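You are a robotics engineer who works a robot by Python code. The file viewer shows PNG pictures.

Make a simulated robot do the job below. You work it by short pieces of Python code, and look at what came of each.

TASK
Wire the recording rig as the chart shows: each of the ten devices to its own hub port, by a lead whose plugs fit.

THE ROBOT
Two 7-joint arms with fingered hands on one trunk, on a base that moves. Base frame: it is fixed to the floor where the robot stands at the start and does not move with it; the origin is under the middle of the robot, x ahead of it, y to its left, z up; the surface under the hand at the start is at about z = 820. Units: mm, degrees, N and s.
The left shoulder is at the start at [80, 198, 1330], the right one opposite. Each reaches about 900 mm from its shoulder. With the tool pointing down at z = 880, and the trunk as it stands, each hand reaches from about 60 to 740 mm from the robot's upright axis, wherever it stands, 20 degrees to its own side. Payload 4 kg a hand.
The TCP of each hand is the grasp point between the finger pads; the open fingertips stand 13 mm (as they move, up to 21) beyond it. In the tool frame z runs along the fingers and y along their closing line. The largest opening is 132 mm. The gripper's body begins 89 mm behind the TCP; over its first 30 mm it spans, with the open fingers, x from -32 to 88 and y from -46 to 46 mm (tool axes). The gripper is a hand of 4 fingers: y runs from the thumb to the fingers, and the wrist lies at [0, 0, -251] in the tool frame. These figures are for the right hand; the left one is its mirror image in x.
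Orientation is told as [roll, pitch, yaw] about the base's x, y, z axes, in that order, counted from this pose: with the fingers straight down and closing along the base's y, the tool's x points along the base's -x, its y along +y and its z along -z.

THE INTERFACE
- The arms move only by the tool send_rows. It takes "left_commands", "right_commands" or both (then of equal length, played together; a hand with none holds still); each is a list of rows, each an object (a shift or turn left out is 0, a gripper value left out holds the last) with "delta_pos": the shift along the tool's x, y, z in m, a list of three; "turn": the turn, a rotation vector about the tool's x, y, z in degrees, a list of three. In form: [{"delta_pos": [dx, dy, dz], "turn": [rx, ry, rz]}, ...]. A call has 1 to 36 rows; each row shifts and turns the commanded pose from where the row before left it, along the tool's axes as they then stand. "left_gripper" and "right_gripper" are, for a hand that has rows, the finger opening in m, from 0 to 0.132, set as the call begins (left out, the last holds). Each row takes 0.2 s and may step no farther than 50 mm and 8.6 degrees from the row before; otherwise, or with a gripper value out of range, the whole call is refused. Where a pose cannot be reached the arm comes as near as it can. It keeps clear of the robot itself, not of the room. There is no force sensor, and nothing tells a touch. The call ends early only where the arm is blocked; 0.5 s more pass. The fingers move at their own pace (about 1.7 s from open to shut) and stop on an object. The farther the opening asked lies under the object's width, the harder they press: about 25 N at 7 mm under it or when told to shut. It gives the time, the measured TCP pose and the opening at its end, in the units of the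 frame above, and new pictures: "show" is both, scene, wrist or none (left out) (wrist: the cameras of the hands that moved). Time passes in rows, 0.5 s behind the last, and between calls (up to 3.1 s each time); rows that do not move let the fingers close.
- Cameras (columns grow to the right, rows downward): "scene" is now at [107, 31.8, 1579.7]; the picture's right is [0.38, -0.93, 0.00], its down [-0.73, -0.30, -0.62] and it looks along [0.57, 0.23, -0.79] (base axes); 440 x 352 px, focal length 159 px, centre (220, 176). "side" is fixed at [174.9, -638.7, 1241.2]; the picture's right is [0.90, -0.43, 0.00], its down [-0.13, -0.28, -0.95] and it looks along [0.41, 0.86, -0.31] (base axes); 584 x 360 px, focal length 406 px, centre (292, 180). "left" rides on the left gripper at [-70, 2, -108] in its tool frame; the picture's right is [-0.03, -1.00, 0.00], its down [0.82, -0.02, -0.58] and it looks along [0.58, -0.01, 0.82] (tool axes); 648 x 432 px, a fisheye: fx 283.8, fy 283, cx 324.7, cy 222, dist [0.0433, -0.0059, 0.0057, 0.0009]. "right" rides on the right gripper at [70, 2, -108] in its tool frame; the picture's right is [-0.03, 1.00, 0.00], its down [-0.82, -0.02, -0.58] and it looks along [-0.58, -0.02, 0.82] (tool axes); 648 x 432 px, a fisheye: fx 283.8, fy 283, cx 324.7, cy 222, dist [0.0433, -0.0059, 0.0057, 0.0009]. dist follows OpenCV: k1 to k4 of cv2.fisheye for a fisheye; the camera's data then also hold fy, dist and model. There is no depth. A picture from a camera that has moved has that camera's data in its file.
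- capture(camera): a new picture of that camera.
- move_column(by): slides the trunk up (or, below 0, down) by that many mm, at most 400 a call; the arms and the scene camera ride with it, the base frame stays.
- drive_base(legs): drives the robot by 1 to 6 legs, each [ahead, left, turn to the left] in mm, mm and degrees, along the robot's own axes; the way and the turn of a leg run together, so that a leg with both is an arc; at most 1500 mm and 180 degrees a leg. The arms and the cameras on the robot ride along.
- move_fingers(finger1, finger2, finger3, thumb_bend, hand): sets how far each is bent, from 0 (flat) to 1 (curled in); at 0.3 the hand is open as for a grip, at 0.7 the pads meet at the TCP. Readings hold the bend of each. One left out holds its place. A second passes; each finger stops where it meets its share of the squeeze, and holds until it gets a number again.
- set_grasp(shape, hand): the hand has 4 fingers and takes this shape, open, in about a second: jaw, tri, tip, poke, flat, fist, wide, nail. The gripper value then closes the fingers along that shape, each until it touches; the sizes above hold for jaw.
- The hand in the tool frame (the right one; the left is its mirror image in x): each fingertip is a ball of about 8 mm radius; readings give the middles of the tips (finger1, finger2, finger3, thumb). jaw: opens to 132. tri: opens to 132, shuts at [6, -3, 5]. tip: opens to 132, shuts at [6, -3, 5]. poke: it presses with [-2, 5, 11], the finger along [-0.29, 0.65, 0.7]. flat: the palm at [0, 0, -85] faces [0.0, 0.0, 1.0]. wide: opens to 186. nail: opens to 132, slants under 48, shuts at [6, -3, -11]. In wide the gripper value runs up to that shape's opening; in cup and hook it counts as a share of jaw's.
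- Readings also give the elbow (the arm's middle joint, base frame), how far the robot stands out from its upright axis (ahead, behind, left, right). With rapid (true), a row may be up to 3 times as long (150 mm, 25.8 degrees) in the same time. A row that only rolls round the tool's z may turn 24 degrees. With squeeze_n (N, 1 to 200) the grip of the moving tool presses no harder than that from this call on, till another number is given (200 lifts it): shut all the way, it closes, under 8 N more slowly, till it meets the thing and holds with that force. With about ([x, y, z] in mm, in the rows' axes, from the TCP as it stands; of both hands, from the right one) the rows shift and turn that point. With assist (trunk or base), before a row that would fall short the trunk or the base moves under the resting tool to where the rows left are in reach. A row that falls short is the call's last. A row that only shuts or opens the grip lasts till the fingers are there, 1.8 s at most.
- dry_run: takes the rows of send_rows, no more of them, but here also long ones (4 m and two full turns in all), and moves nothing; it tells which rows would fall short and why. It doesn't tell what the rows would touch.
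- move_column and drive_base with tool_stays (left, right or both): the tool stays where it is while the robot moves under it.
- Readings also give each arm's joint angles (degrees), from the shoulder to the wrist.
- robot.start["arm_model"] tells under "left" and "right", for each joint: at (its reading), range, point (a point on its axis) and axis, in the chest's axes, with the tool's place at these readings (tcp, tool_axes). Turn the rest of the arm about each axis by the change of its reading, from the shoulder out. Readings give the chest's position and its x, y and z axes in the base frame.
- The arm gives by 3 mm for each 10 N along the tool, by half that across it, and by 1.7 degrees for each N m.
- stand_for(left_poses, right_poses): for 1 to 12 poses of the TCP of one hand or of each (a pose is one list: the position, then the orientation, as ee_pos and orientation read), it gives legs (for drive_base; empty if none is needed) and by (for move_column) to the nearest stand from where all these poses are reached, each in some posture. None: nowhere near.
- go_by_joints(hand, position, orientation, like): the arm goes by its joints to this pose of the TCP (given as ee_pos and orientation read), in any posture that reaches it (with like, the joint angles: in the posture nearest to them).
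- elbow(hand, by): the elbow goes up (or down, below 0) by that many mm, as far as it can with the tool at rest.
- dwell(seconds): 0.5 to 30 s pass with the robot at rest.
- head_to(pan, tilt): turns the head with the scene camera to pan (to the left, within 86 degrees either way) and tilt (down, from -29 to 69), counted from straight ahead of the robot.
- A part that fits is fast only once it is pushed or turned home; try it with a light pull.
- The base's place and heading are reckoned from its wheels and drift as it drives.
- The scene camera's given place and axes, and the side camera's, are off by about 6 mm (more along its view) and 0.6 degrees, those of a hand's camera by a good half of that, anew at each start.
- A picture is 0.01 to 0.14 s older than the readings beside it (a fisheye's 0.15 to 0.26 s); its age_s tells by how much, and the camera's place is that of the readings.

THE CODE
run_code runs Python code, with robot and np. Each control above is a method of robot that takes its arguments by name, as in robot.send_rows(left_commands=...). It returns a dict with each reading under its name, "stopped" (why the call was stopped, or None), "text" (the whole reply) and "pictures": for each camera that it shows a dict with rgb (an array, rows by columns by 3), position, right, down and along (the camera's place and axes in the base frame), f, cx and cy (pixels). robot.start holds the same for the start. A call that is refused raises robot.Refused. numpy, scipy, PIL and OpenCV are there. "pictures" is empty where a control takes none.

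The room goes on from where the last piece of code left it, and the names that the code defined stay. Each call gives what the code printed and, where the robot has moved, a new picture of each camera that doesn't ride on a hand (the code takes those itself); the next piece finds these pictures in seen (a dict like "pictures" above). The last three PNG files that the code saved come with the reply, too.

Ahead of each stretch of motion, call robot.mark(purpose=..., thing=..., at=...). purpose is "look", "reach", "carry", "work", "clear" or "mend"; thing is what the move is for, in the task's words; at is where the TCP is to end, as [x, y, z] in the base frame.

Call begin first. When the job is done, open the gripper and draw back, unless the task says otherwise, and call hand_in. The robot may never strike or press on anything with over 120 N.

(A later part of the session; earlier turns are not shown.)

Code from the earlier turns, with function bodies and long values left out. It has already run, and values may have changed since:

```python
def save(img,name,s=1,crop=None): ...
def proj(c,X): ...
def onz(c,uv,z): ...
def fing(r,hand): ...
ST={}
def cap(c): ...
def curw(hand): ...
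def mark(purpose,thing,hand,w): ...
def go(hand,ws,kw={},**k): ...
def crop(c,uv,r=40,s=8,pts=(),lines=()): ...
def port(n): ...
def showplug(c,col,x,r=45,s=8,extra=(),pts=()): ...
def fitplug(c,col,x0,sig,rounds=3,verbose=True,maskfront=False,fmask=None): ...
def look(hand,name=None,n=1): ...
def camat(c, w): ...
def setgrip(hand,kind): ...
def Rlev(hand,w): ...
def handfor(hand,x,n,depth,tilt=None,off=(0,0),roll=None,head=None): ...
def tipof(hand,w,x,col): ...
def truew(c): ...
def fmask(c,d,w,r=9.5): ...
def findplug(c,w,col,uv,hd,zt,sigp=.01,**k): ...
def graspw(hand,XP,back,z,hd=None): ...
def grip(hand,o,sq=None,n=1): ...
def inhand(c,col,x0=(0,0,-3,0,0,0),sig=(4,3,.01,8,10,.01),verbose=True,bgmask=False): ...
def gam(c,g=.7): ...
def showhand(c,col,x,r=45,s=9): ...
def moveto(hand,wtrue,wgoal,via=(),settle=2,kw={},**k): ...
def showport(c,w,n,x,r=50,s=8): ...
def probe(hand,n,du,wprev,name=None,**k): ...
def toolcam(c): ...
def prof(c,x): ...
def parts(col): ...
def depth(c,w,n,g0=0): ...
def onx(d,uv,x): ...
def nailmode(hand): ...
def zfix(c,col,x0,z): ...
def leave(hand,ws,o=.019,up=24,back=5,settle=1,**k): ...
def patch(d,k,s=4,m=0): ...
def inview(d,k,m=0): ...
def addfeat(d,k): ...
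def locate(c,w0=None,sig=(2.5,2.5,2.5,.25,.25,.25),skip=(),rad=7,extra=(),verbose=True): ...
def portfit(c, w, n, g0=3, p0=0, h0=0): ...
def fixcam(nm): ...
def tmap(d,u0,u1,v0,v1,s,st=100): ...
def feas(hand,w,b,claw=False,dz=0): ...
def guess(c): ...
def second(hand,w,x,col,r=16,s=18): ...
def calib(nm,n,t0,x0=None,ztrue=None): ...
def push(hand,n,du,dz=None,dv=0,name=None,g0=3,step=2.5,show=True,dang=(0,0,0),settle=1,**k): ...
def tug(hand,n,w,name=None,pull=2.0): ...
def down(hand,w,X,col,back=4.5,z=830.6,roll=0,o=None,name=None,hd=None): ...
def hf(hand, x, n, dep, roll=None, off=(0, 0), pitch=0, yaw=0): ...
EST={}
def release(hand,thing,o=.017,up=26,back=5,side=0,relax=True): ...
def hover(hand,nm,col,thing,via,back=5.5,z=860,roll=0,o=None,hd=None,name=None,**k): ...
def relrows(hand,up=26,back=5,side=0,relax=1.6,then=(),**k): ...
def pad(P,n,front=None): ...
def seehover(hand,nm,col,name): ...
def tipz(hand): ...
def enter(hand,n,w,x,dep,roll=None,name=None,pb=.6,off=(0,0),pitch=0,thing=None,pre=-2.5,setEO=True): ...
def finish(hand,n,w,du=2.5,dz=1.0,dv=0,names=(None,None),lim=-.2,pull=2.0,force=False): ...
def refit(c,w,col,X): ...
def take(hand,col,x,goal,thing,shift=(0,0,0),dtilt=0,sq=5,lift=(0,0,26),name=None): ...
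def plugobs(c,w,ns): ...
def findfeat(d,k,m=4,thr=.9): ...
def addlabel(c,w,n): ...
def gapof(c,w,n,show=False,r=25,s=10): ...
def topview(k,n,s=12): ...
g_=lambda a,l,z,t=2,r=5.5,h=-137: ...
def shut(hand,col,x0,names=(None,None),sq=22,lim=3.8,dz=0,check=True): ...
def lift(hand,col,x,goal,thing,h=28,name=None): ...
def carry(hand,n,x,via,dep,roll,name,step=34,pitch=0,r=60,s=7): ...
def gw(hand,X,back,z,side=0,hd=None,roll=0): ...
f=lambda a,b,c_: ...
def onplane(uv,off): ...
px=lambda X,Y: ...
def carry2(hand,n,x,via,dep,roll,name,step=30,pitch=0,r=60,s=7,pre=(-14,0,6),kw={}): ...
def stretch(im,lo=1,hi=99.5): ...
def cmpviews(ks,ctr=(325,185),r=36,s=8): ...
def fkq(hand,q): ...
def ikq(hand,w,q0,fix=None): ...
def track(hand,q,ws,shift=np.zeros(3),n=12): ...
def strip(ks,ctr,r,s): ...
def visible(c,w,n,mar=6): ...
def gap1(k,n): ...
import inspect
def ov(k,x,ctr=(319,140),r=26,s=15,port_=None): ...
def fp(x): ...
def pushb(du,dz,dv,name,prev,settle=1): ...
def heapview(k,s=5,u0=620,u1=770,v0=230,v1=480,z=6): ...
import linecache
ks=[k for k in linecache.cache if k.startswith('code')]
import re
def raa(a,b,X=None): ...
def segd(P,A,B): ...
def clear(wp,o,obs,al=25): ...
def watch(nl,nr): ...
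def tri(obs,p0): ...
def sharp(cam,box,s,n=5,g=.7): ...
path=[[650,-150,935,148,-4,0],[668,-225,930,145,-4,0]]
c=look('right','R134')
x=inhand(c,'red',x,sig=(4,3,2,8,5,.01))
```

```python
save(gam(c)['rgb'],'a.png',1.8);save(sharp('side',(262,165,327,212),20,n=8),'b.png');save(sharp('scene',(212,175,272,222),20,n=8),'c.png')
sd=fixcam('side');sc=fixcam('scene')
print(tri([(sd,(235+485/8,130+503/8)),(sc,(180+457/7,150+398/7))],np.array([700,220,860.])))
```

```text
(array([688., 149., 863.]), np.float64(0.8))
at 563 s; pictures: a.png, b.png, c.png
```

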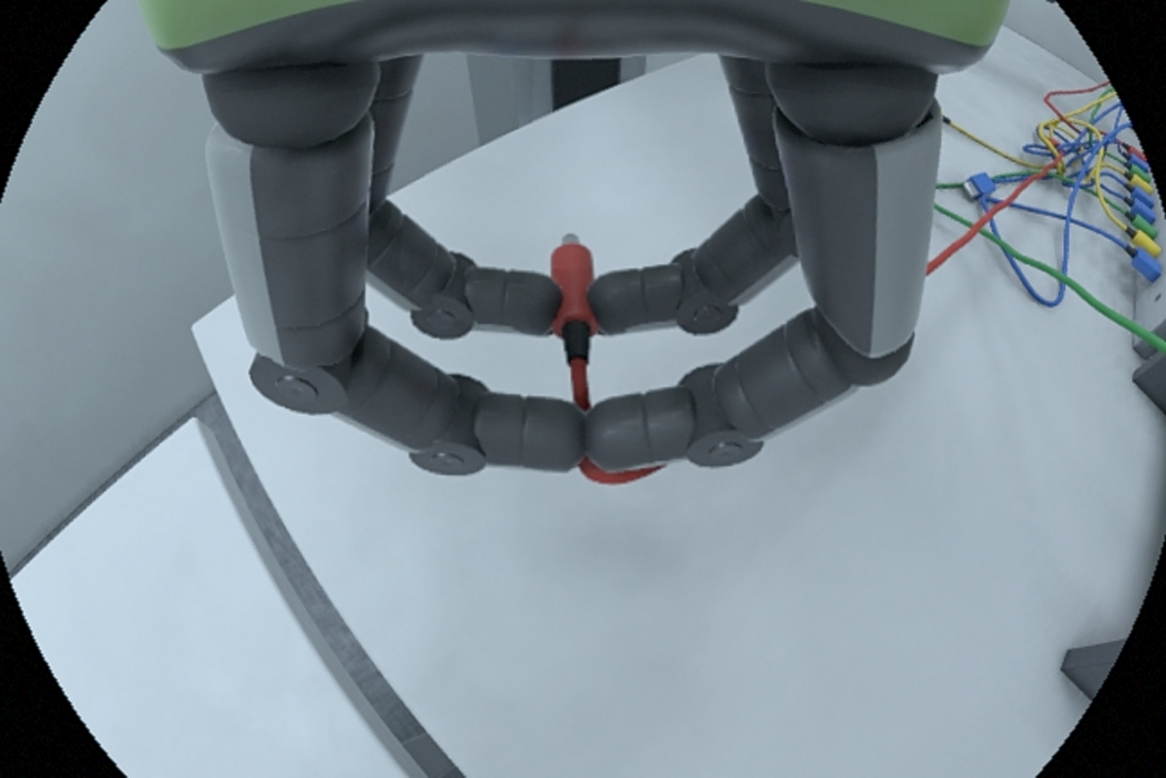

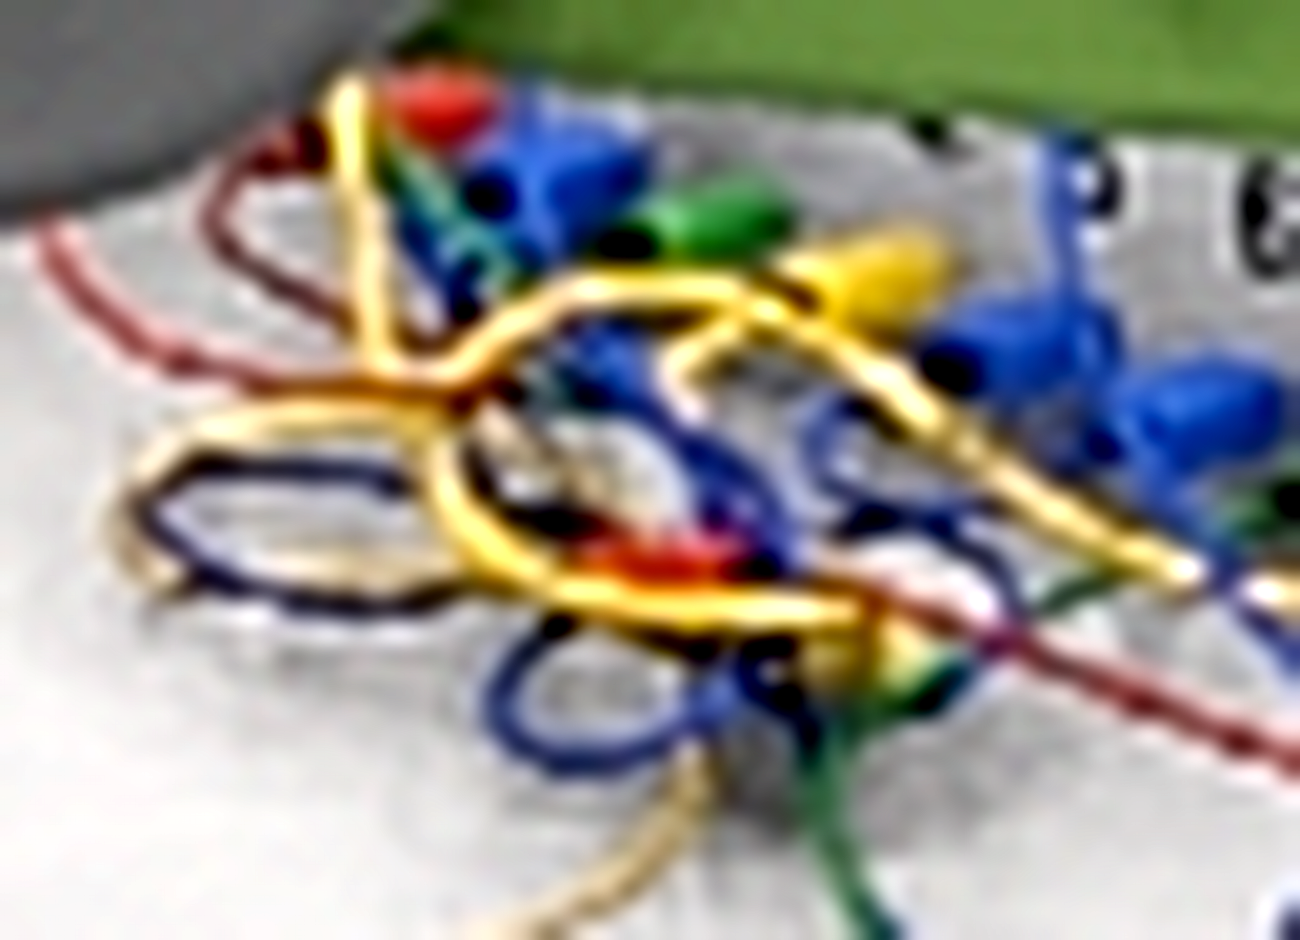

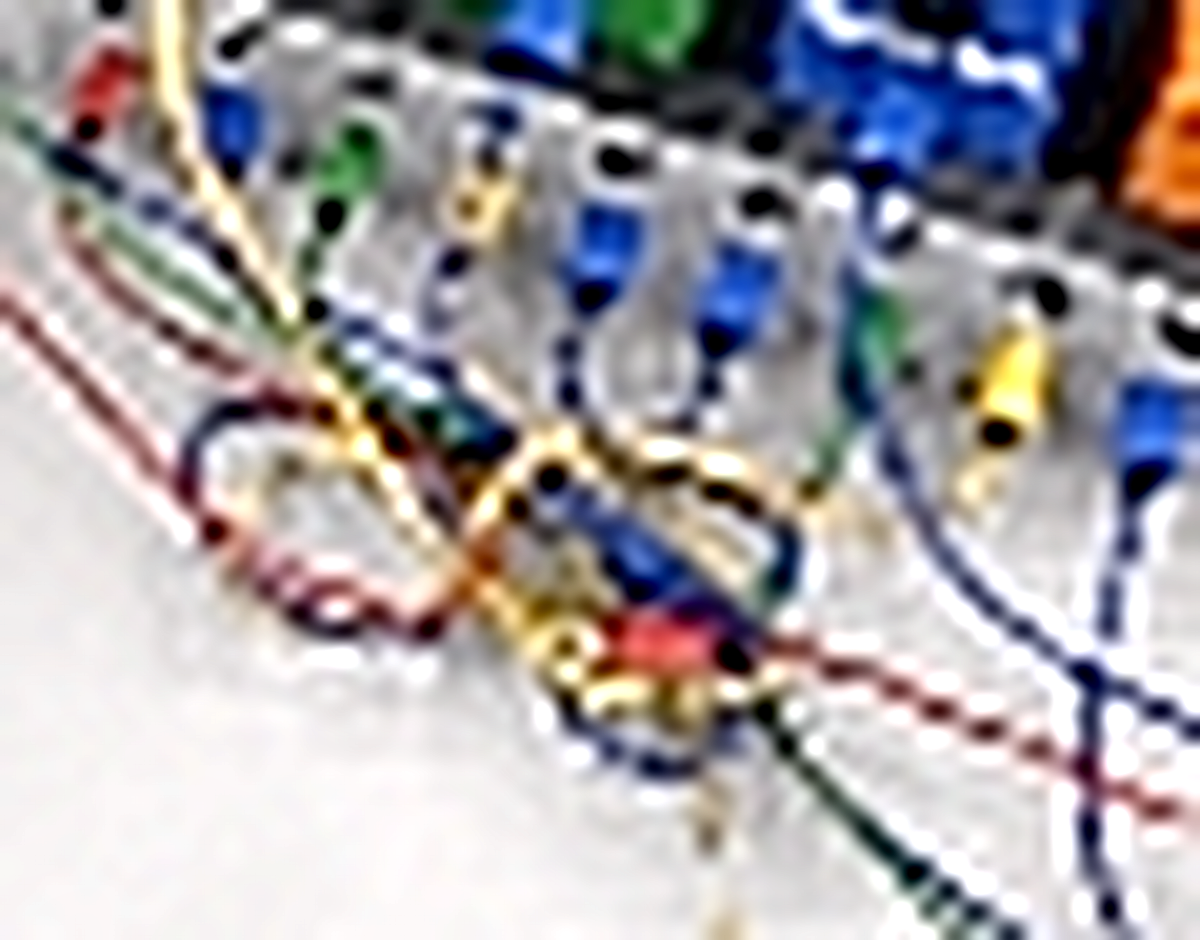

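```python
wl=[645,172,965,-62,3,0]
mark('look','red lead caught in the cords','left',wl)
go('left',[[650,300,972,-100,3,0],wl],step=36,kw=dict(settle=2))
cl=look('left','L182');wl_=locate(cl,guess(cl))
save(gam(cl)['rgb'],'a.png',2)
uv=proj(camat(cl,wl_),np.array([[688,149,863.]]))[0];print(uv)
save(sharp('left',(int(uv[0])-65,int(uv[1])-50,int(uv[0])+65,int(uv[1])+90),9),'b.png')
```

```text
left t 566.2 w [644.62 170.81 964.72 -62.09   3.3   -0.4 ] err [-0.38 -1.19 -0.28 -0.09  0.3  -0.4 ] q [-15 -24  74  68 117 155 -22]
loc [646.22 171.19 965.23 -62.28   3.29  -0.47] +- [0.35 0.38 0.54] vs read [-1.89 -1.59  0.12] h10:0.0 orange:0.0 d2:0.1 d3:0.0 d4:0.0 tgreenL:0.0 tgreenR:0.1 d9:0.1 d10:0.1
[294.29 233.7 ]
at 566 s; pictures: scene, side, a.png, b.png
```

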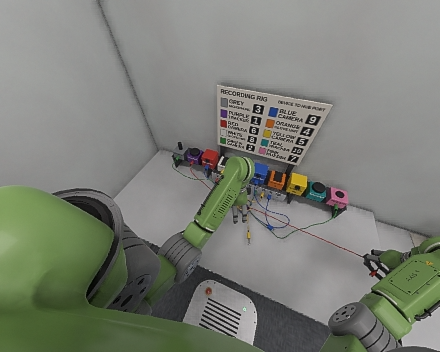

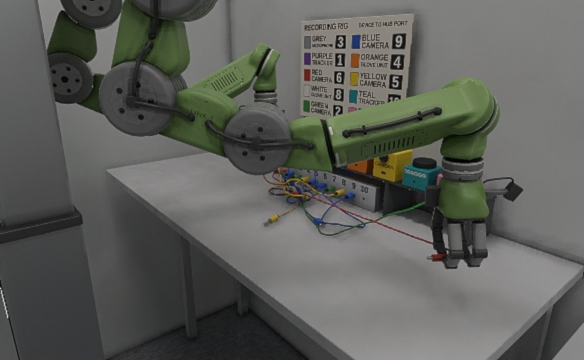

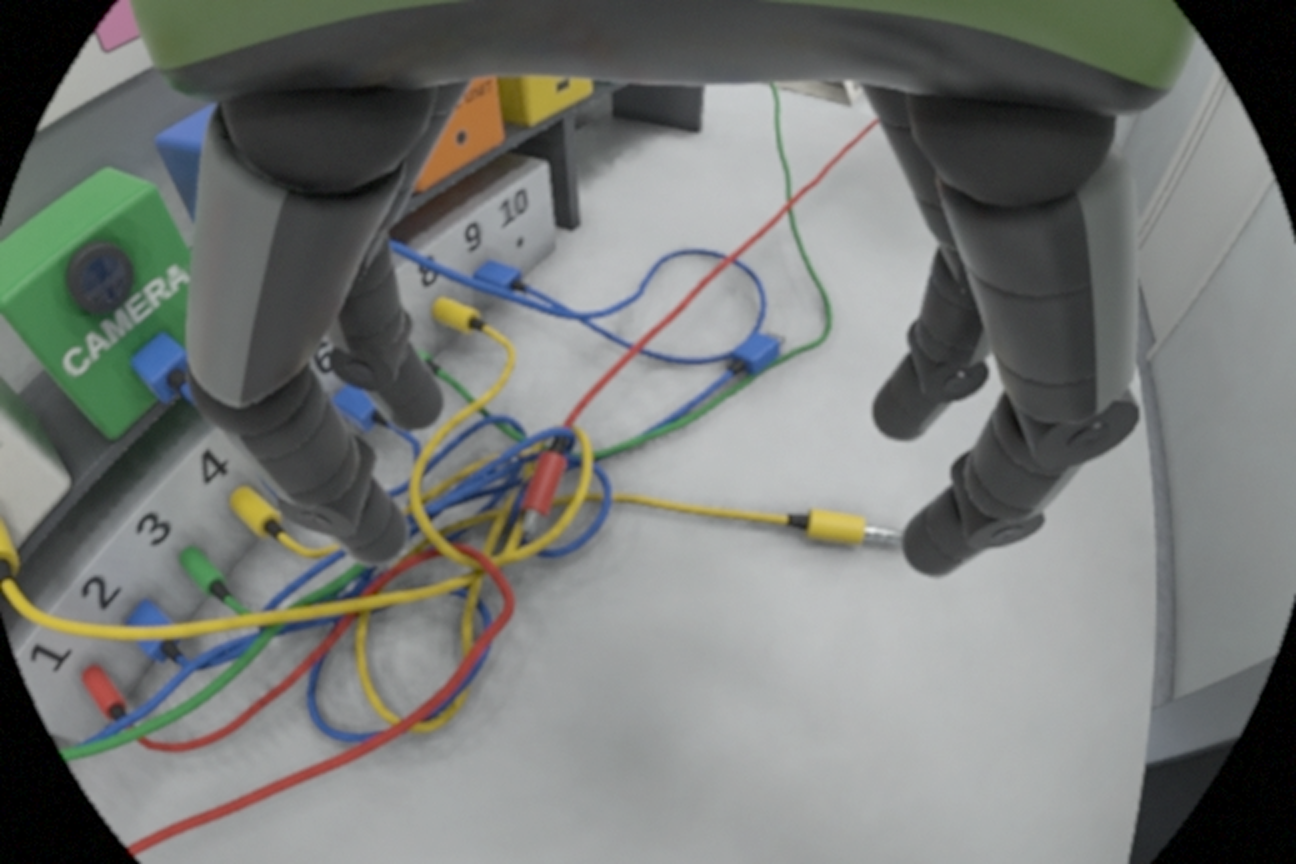

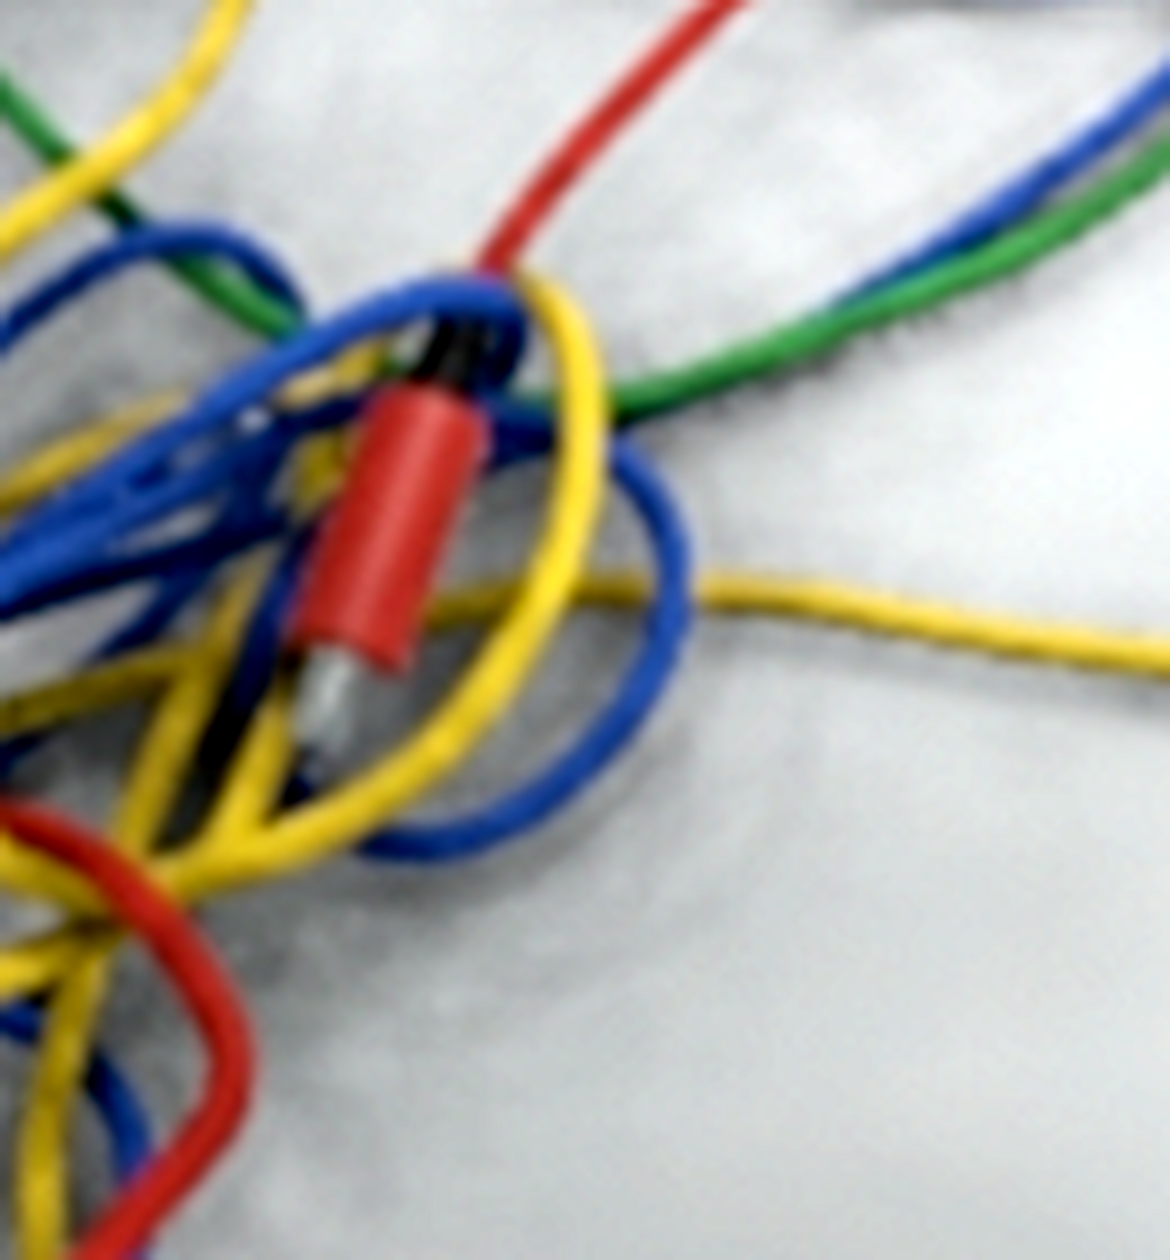

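```python
dl=camat(cl,wl_);print(uv)
def zp(x_,y_): return (int(uv[0])-65+x_/9-.5,int(uv[1])-50+y_/9-.5)
def sdp(x_,y_): return (262+x_/20-.5,165+y_/20-.5)
def scp(x_,y_): return (212+x_/20-.5,175+y_/20-.5)
print('plug',tri([(dl,zp(392,530)),(sd,sdp(660,560)),(sc,scp(660,645))],np.array([690,150,860.])))
print('hook',tri([(dl,zp(475,300)),(sd,sdp(780,560)),(sc,scp(760,640))],np.array([690,150,860.])))
p0=onz(dl,zp(392,530),860)[0];Xs=fitplug(dl,'red',[*p0,97,0,0],[5,5,15,20,10,.01]);print(Xs)
print('yelB arch',tri([(dl,(208,250)),(sd,sdp(640,285)),(sc,scp(560,435))],np.array([690,150,890.])))
print('yelB near',tri([(dl,(240,283)),(sd,sdp(435,450)),(sc,scp(480,560))],np.array([690,150,890.])))
save(showplug(gam(dl),'red',Xs,45,8),'a.png')
for q in [(300,196),(330,168),(380,118)]: print([onz(dl,q,z)[0].round() for z in (862,872)])
```

```text
[294.29 233.7 ]
plug (array([701., 163., 859.]), np.float64(3.2))
hook (array([706., 141., 865.]), np.float64(2.9))
plug [707.44 156.26 846.52  97.52 -30.34   0.  ] +- [0.53 0.55 1.05 1.33 2.97 0.01] rms 0.141
[707.44 156.26 846.52  97.52 -30.34   0.  ]
yelB arch (array([727., 204., 882.]), np.float64(2.0))
yelB near (array([698., 208., 865.]), np.float64(2.1))
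[array([706., 111., 862.]), array([701., 118., 872.])]
[array([701.,  64., 862.]), array([696.,  74., 872.])]
[array([691., -51., 862.]), array([686., -35., 872.])]
at 566 s; pictures: a.png
```

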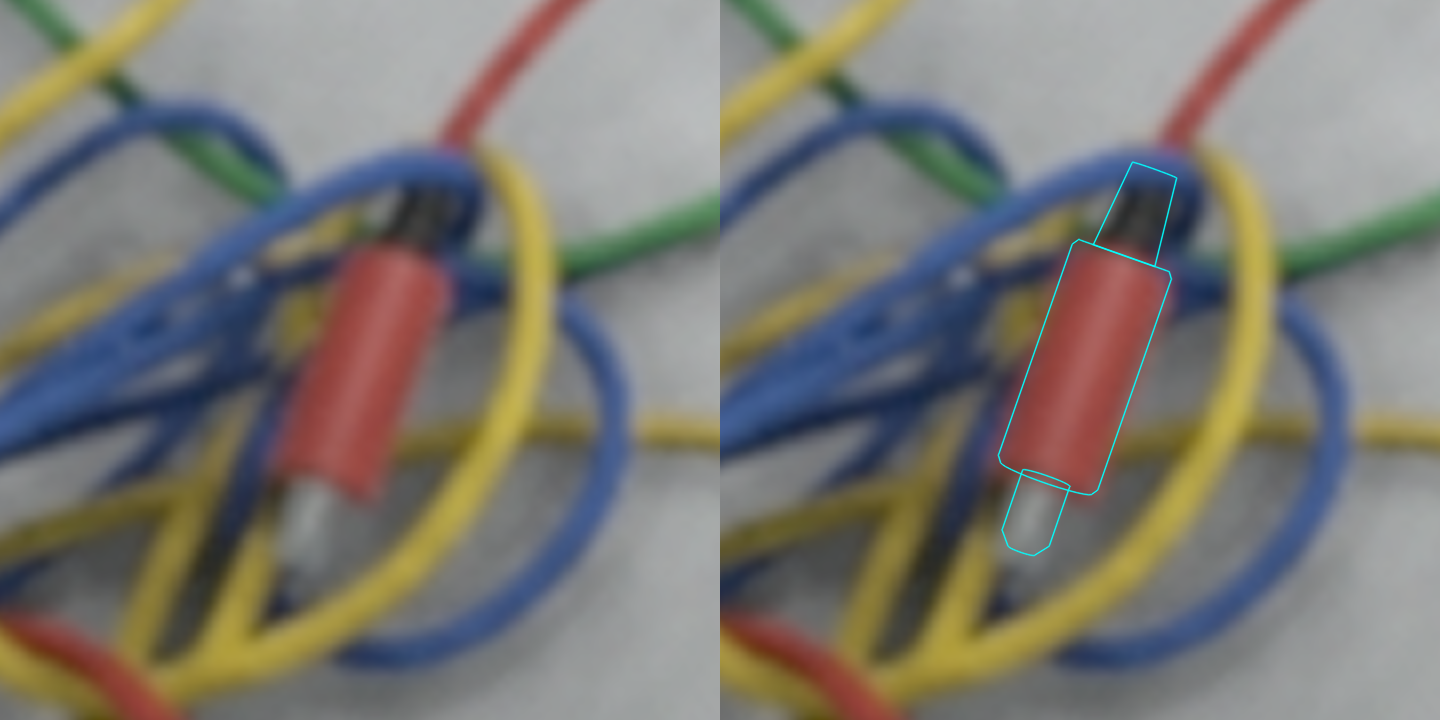

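```python
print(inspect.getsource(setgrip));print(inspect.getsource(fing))
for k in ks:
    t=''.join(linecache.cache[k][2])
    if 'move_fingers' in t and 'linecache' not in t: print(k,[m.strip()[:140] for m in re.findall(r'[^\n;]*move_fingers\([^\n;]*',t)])
sd=fixcam('side');ims=[cap('side')['rgb'].astype(float) for i in range(8)];sd['rgb']=np.mean(ims,0).round().astype(np.uint8)
pts=[proj(sd,port(n)[None])[0] for n in ['h10','orange','yellow','teal']]+[proj(sd,(port(n)-[36,0,0])[None])[0] for n in ['h9','h8','h7','h6','h5','h4','h3','h2']]
print(np.round(pts,1))
save(crop(gam(sd),(355,190),75,10,pts),'a.png')
```

```text
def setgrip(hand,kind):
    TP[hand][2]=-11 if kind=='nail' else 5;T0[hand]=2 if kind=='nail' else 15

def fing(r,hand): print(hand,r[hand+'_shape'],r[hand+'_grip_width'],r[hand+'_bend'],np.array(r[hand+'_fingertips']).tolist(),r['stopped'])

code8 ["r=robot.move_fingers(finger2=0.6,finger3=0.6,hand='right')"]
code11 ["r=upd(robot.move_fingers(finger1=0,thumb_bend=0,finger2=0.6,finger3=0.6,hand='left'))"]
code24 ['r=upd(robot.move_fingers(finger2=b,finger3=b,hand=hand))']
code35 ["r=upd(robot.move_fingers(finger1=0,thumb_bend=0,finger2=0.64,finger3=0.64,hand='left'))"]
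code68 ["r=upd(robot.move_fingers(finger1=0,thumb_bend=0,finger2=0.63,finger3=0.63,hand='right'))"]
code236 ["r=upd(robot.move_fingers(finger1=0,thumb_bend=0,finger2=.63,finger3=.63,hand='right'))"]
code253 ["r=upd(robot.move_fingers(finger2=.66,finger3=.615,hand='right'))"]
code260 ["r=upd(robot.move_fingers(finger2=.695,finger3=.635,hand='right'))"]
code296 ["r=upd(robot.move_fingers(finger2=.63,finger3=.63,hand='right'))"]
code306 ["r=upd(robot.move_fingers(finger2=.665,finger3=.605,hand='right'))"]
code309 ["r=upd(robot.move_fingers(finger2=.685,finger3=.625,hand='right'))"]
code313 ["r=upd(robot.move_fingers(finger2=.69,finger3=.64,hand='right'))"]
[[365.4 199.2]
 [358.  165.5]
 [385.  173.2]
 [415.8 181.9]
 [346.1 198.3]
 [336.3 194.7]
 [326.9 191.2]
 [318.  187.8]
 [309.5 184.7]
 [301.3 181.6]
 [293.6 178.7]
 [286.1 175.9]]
at 566 s; pictures: a.png
```

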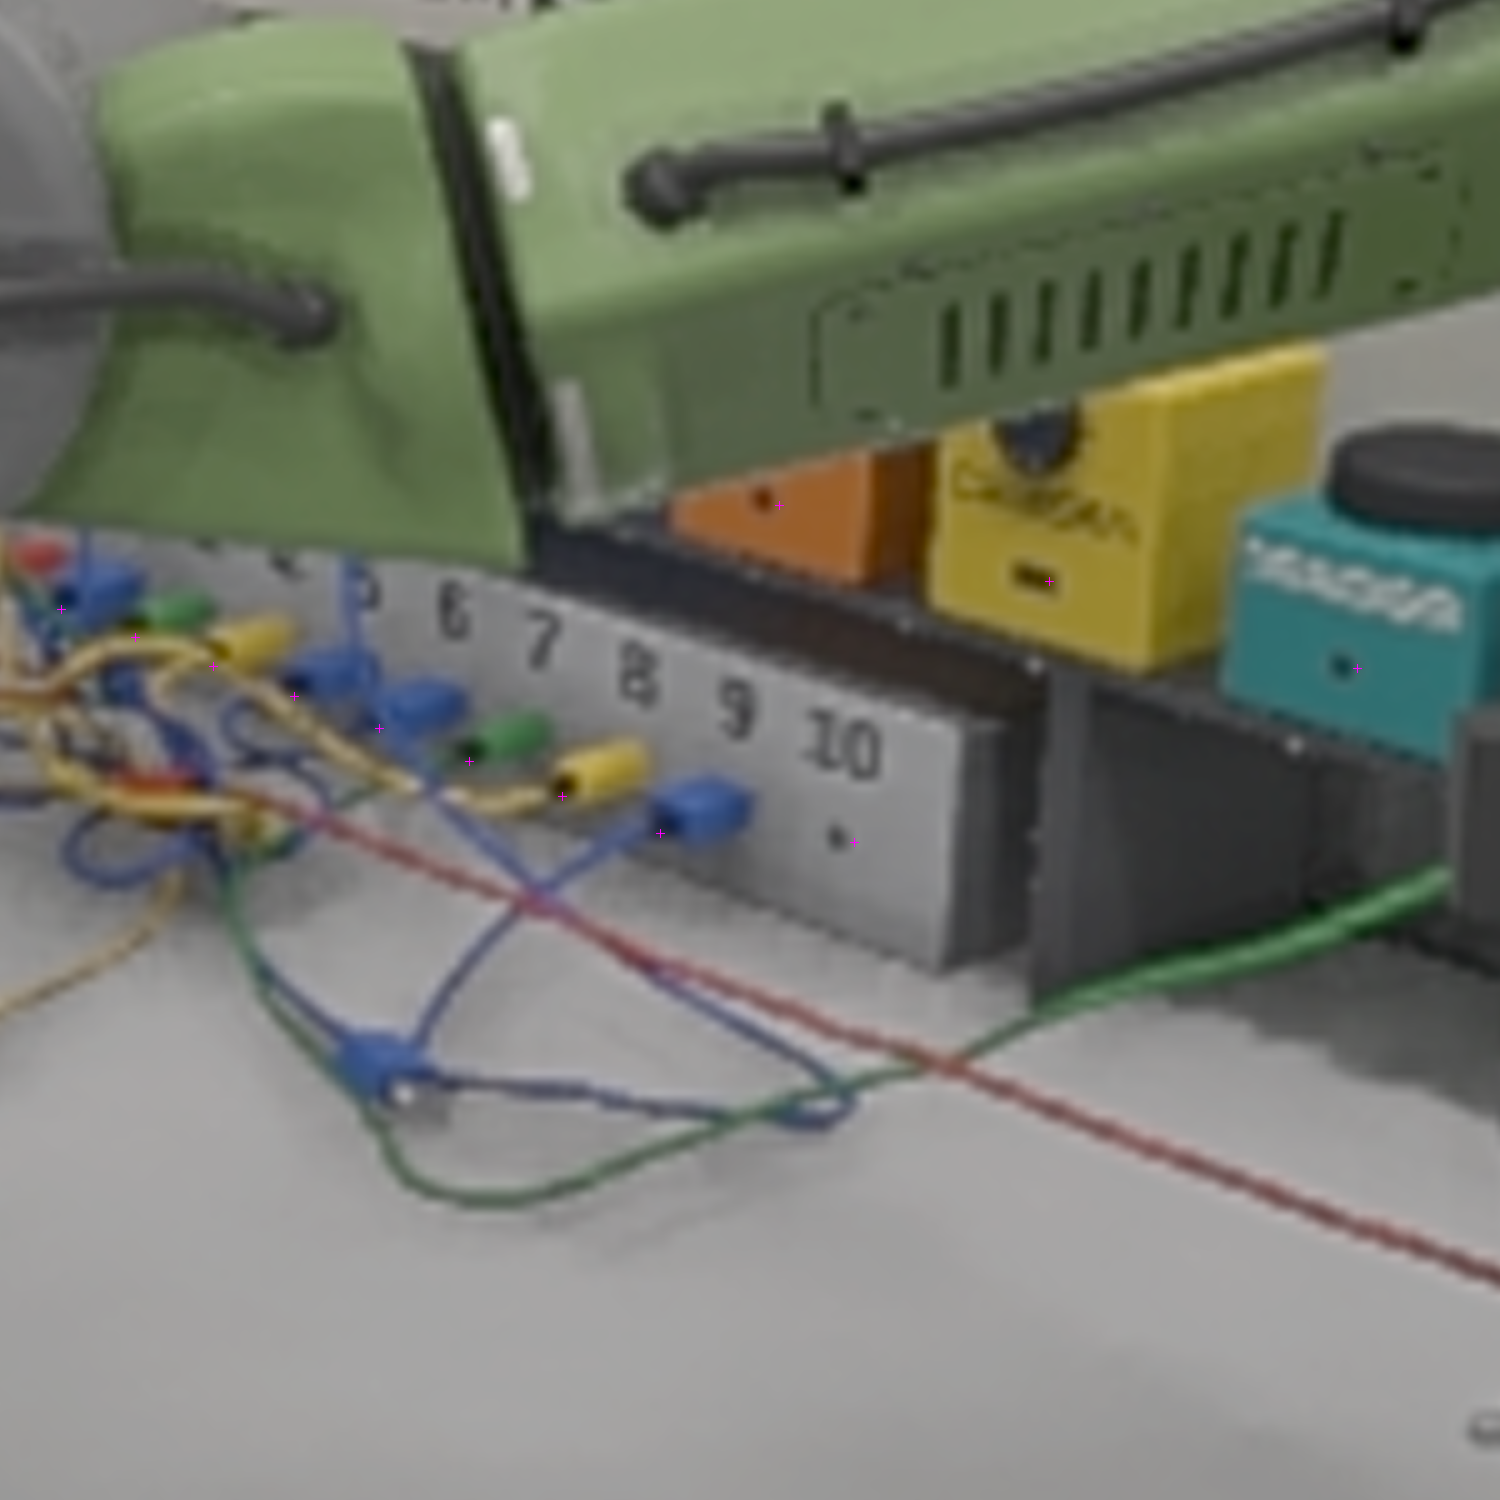

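```python
def step_pull(dv3,nl,nr,step=5):
    global c,cl,x
    mark('carry','red lead out of the heap, to the teal tracker','right',[520,-500,900,135,-4,0])
    go('right',[curw('right')+np.r_[dv3,0,0,0]],step=step,kw=dict(settle=1))
    c=look('right',nr);x=inhand(c,'red',x,sig=(4,3,2,8,5,.01));cl=look('left',nl)
    save(gam(cl)['rgb'],'a.png',2);save(sharp('left',(225,150,375,310),7),'b.png')
step_pull([-3,-15,0],'L183','R135')
```

```text
right t 568.2 w [ 592.93 -373.45  910.92  137.83   -3.7     0.1 ] err [ 0.93  1.55 -4.08 -0.17  0.3   0.1 ] q [  41  -16   75   45  136  125 -132]
inhand [ 4.6  -0.37  1.01  1.68  3.69  0.  ] gap 6.7 tips y 165.8 ctr y 161.7 cord 18 rms 0.077
at 568 s; pictures: scene, side, a.png, b.png
```

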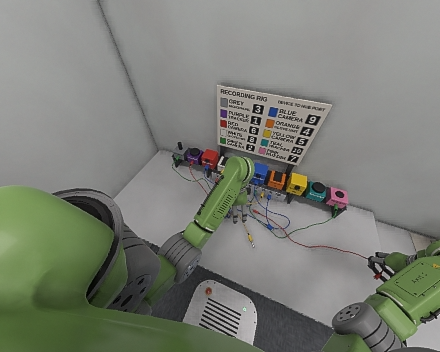

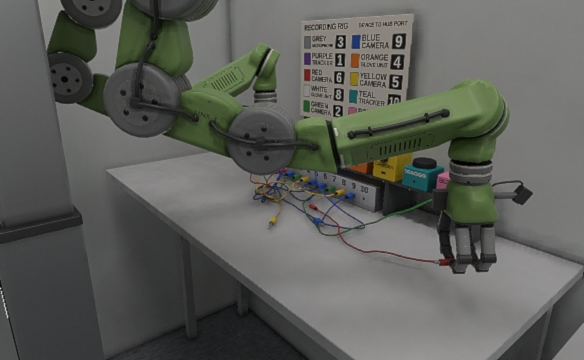

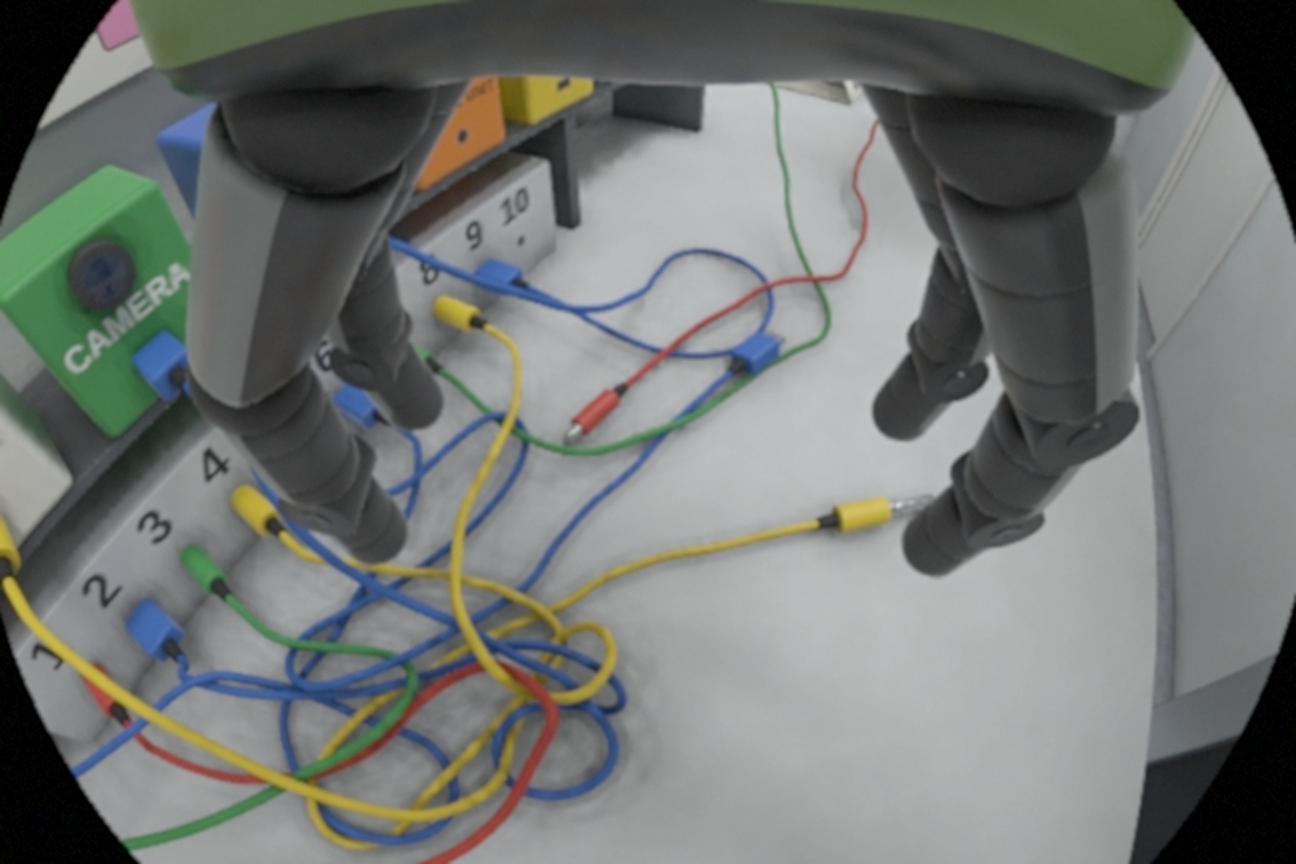

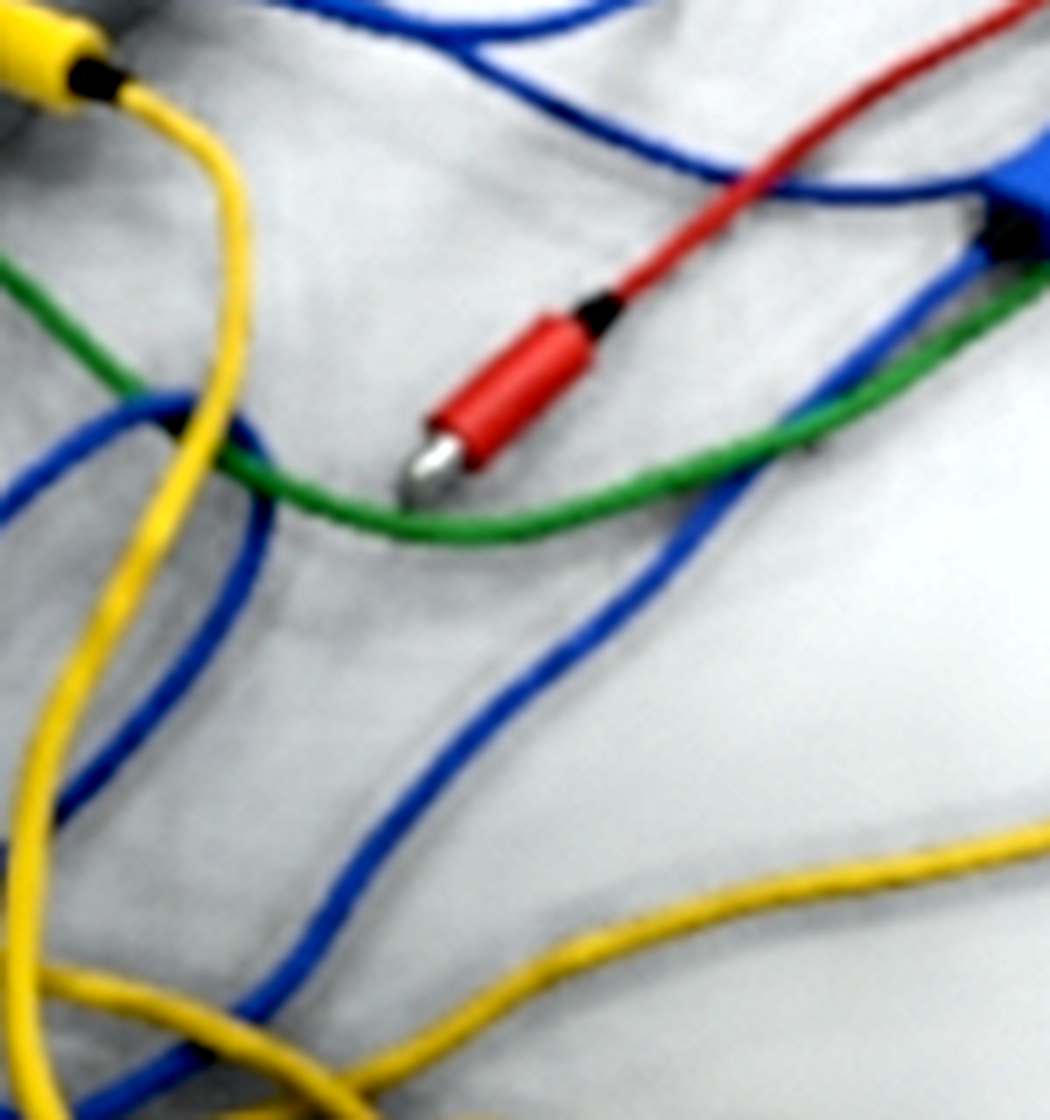

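```python
wl_=locate(cl,guess(cl));dl=camat(cl,wl_)
Xa=findplug(cl,wl_,'red',(298,206),88,822);print(Xa);EST['RAa']=Xa
Xy=findplug(cl,wl_,'yellow',(431,257),-150,821);EST['YA1']=Xy
Xq=findplug(cl,wl_,'blue',(378,176),-95,822);EST['BB2']=Xq
save(stretch(tmap(dl,520,850,-160,330,3,50)),'a.png');save(sharp('side',(240,140,420,260),8),'b.png');save(sharp('scene',(205,165,335,260),9),'c.png')
```

```text
loc [646.46 172.13 964.85 -62.29   3.24  -0.49] +- [0.35 0.38 0.53] vs read [-1.58 -0.42 -0.59] h10:0.1 orange:0.1 d2:0.2 d3:0.0 d4:0.1 d9:0.1 tgreenL:0.0 tgreenR:0.1 d10:0.2
plug [718.45  98.97 827.8   81.43   0.     0.  ] +- [0.09 0.13 0.01 0.54 0.01 0.01] rms 0.114
[718.45  98.97 827.8   81.43   0.     0.  ]
plug [ 575.97   91.78  828.   -140.04   -0.      0.  ] +- [0.09 0.09 0.01 0.34 0.01 0.01] rms 0.115
plug [ 663.1    14.64  827.   -106.14    0.      0.  ] +- [0.1  0.15 0.01 0.48 0.01 0.01] rms 0.131
at 568 s; pictures: a.png, b.png, c.png
```

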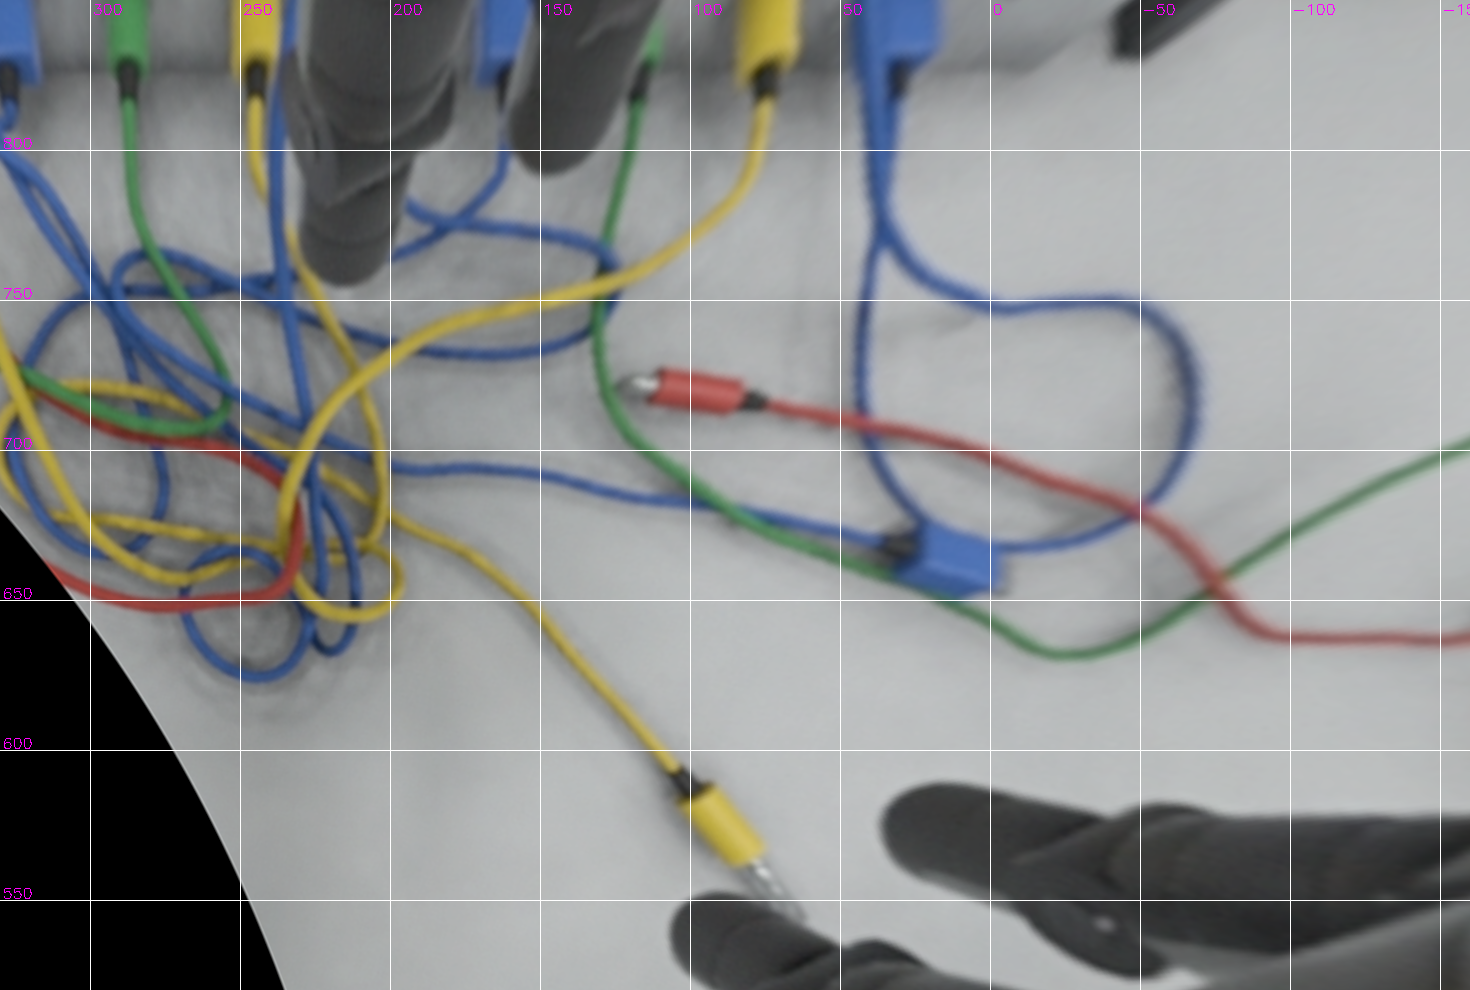

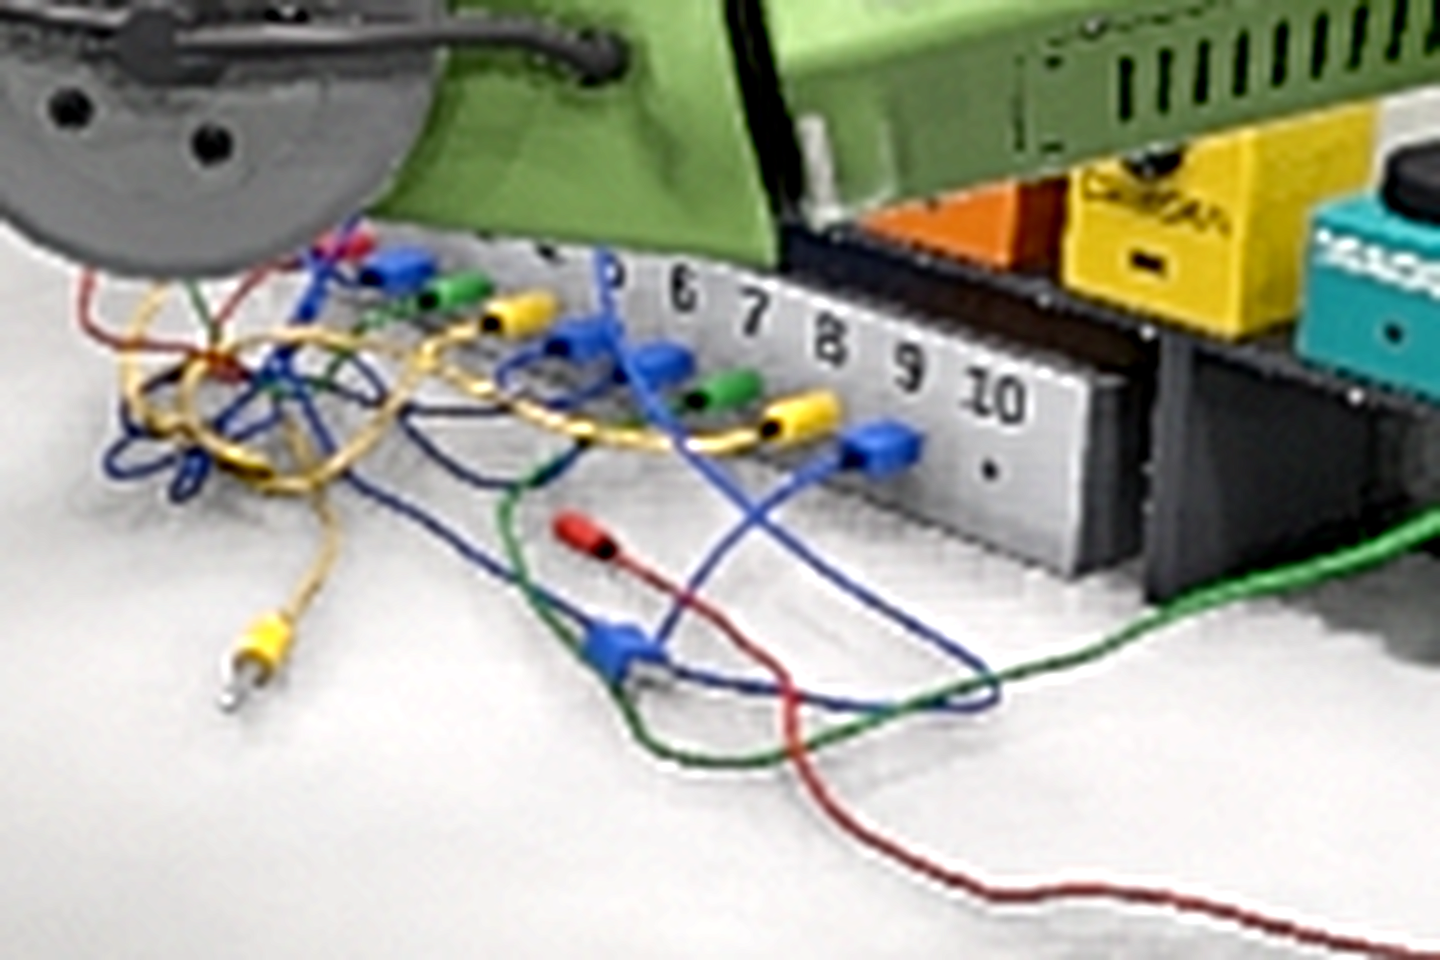

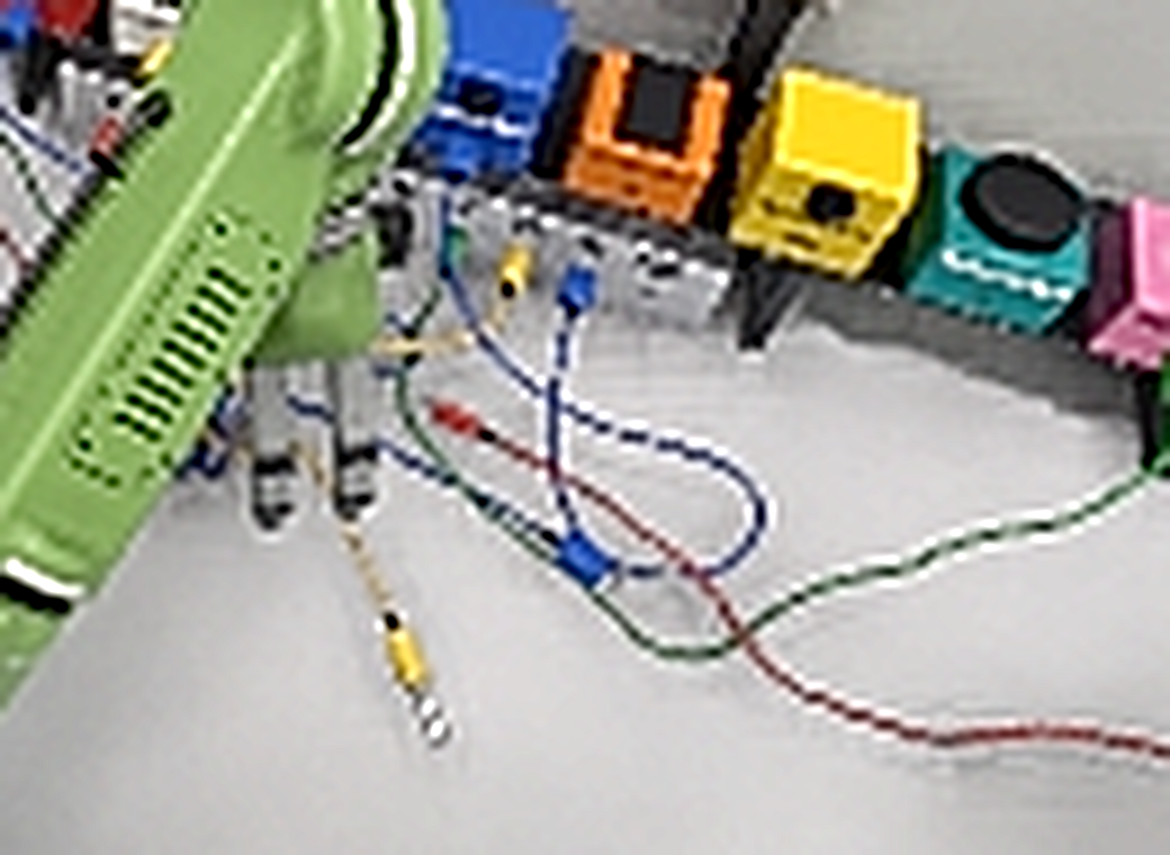

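```python
for z0 in (-3,-1,1):
    x_=inhand(c,'red',(6,0,z0,2,5,0),sig=(4,3,2,8,5,.01))
x=inhand(c,'red',(6.3,0,-.7,2,5,0),sig=(4,3,1,8,5,.01))
save(showhand(c,'red',x,45,9),'a.png');save(sharp('side',(425,235,505,285),16,n=8),'b.png')
wg=hf('right',x,'teal',-10,roll=0);print(wg)
via=[[635,-335,955,110,-3,0],[690,-235,978,52,-2,0],[738,-155,962,10,-2,0]]
track('right',ST['right_joint angles'],via+[wg]);
```

```text
inhand [ 4.81 -0.37  0.83  1.7   3.84  0.  ] gap 6.7 tips y 165.8 ctr y 161.7 cord 18 rms 0.078
inhand [ 4.78 -0.37  0.85  1.7   3.83  0.  ] gap 6.7 tips y 165.8 ctr y 161.7 cord 18 rms 0.078
inhand [ 4.75 -0.37  0.89  1.66  3.73  0.  ] gap 6.7 tips y 165.8 ctr y 161.7 cord 19 rms 0.078
inhand [ 5.18 -0.37  0.51  1.71  4.06  0.  ] gap 6.7 tips y 165.8 ctr y 161.6 cord 19 rms 0.078
[ 792.03 -132.76  938.87   -1.71   -2.06    0.  ]
    [ 635 -335  955  110   -3    0] [  33.  -11.   76.   45.  126.  137. -105.] [  51. -182. -165.]
    [ 690 -235  978   52   -2    0] [ 19.  -8.  71.  52. 111. 156. -49.] [  56. -192. -166.]
    [ 738 -155  962   10   -2    0] [  7.   4.  51.  61. 103. 166.  -4.] [  89. -201. -167.]
    [ 792. -133.  939.   -2.   -2.    0.] [  4.  24.  24.  65. 114. 155.  22.] [ 145. -204. -153.]
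at 568 s; pictures: a.png, b.png
```

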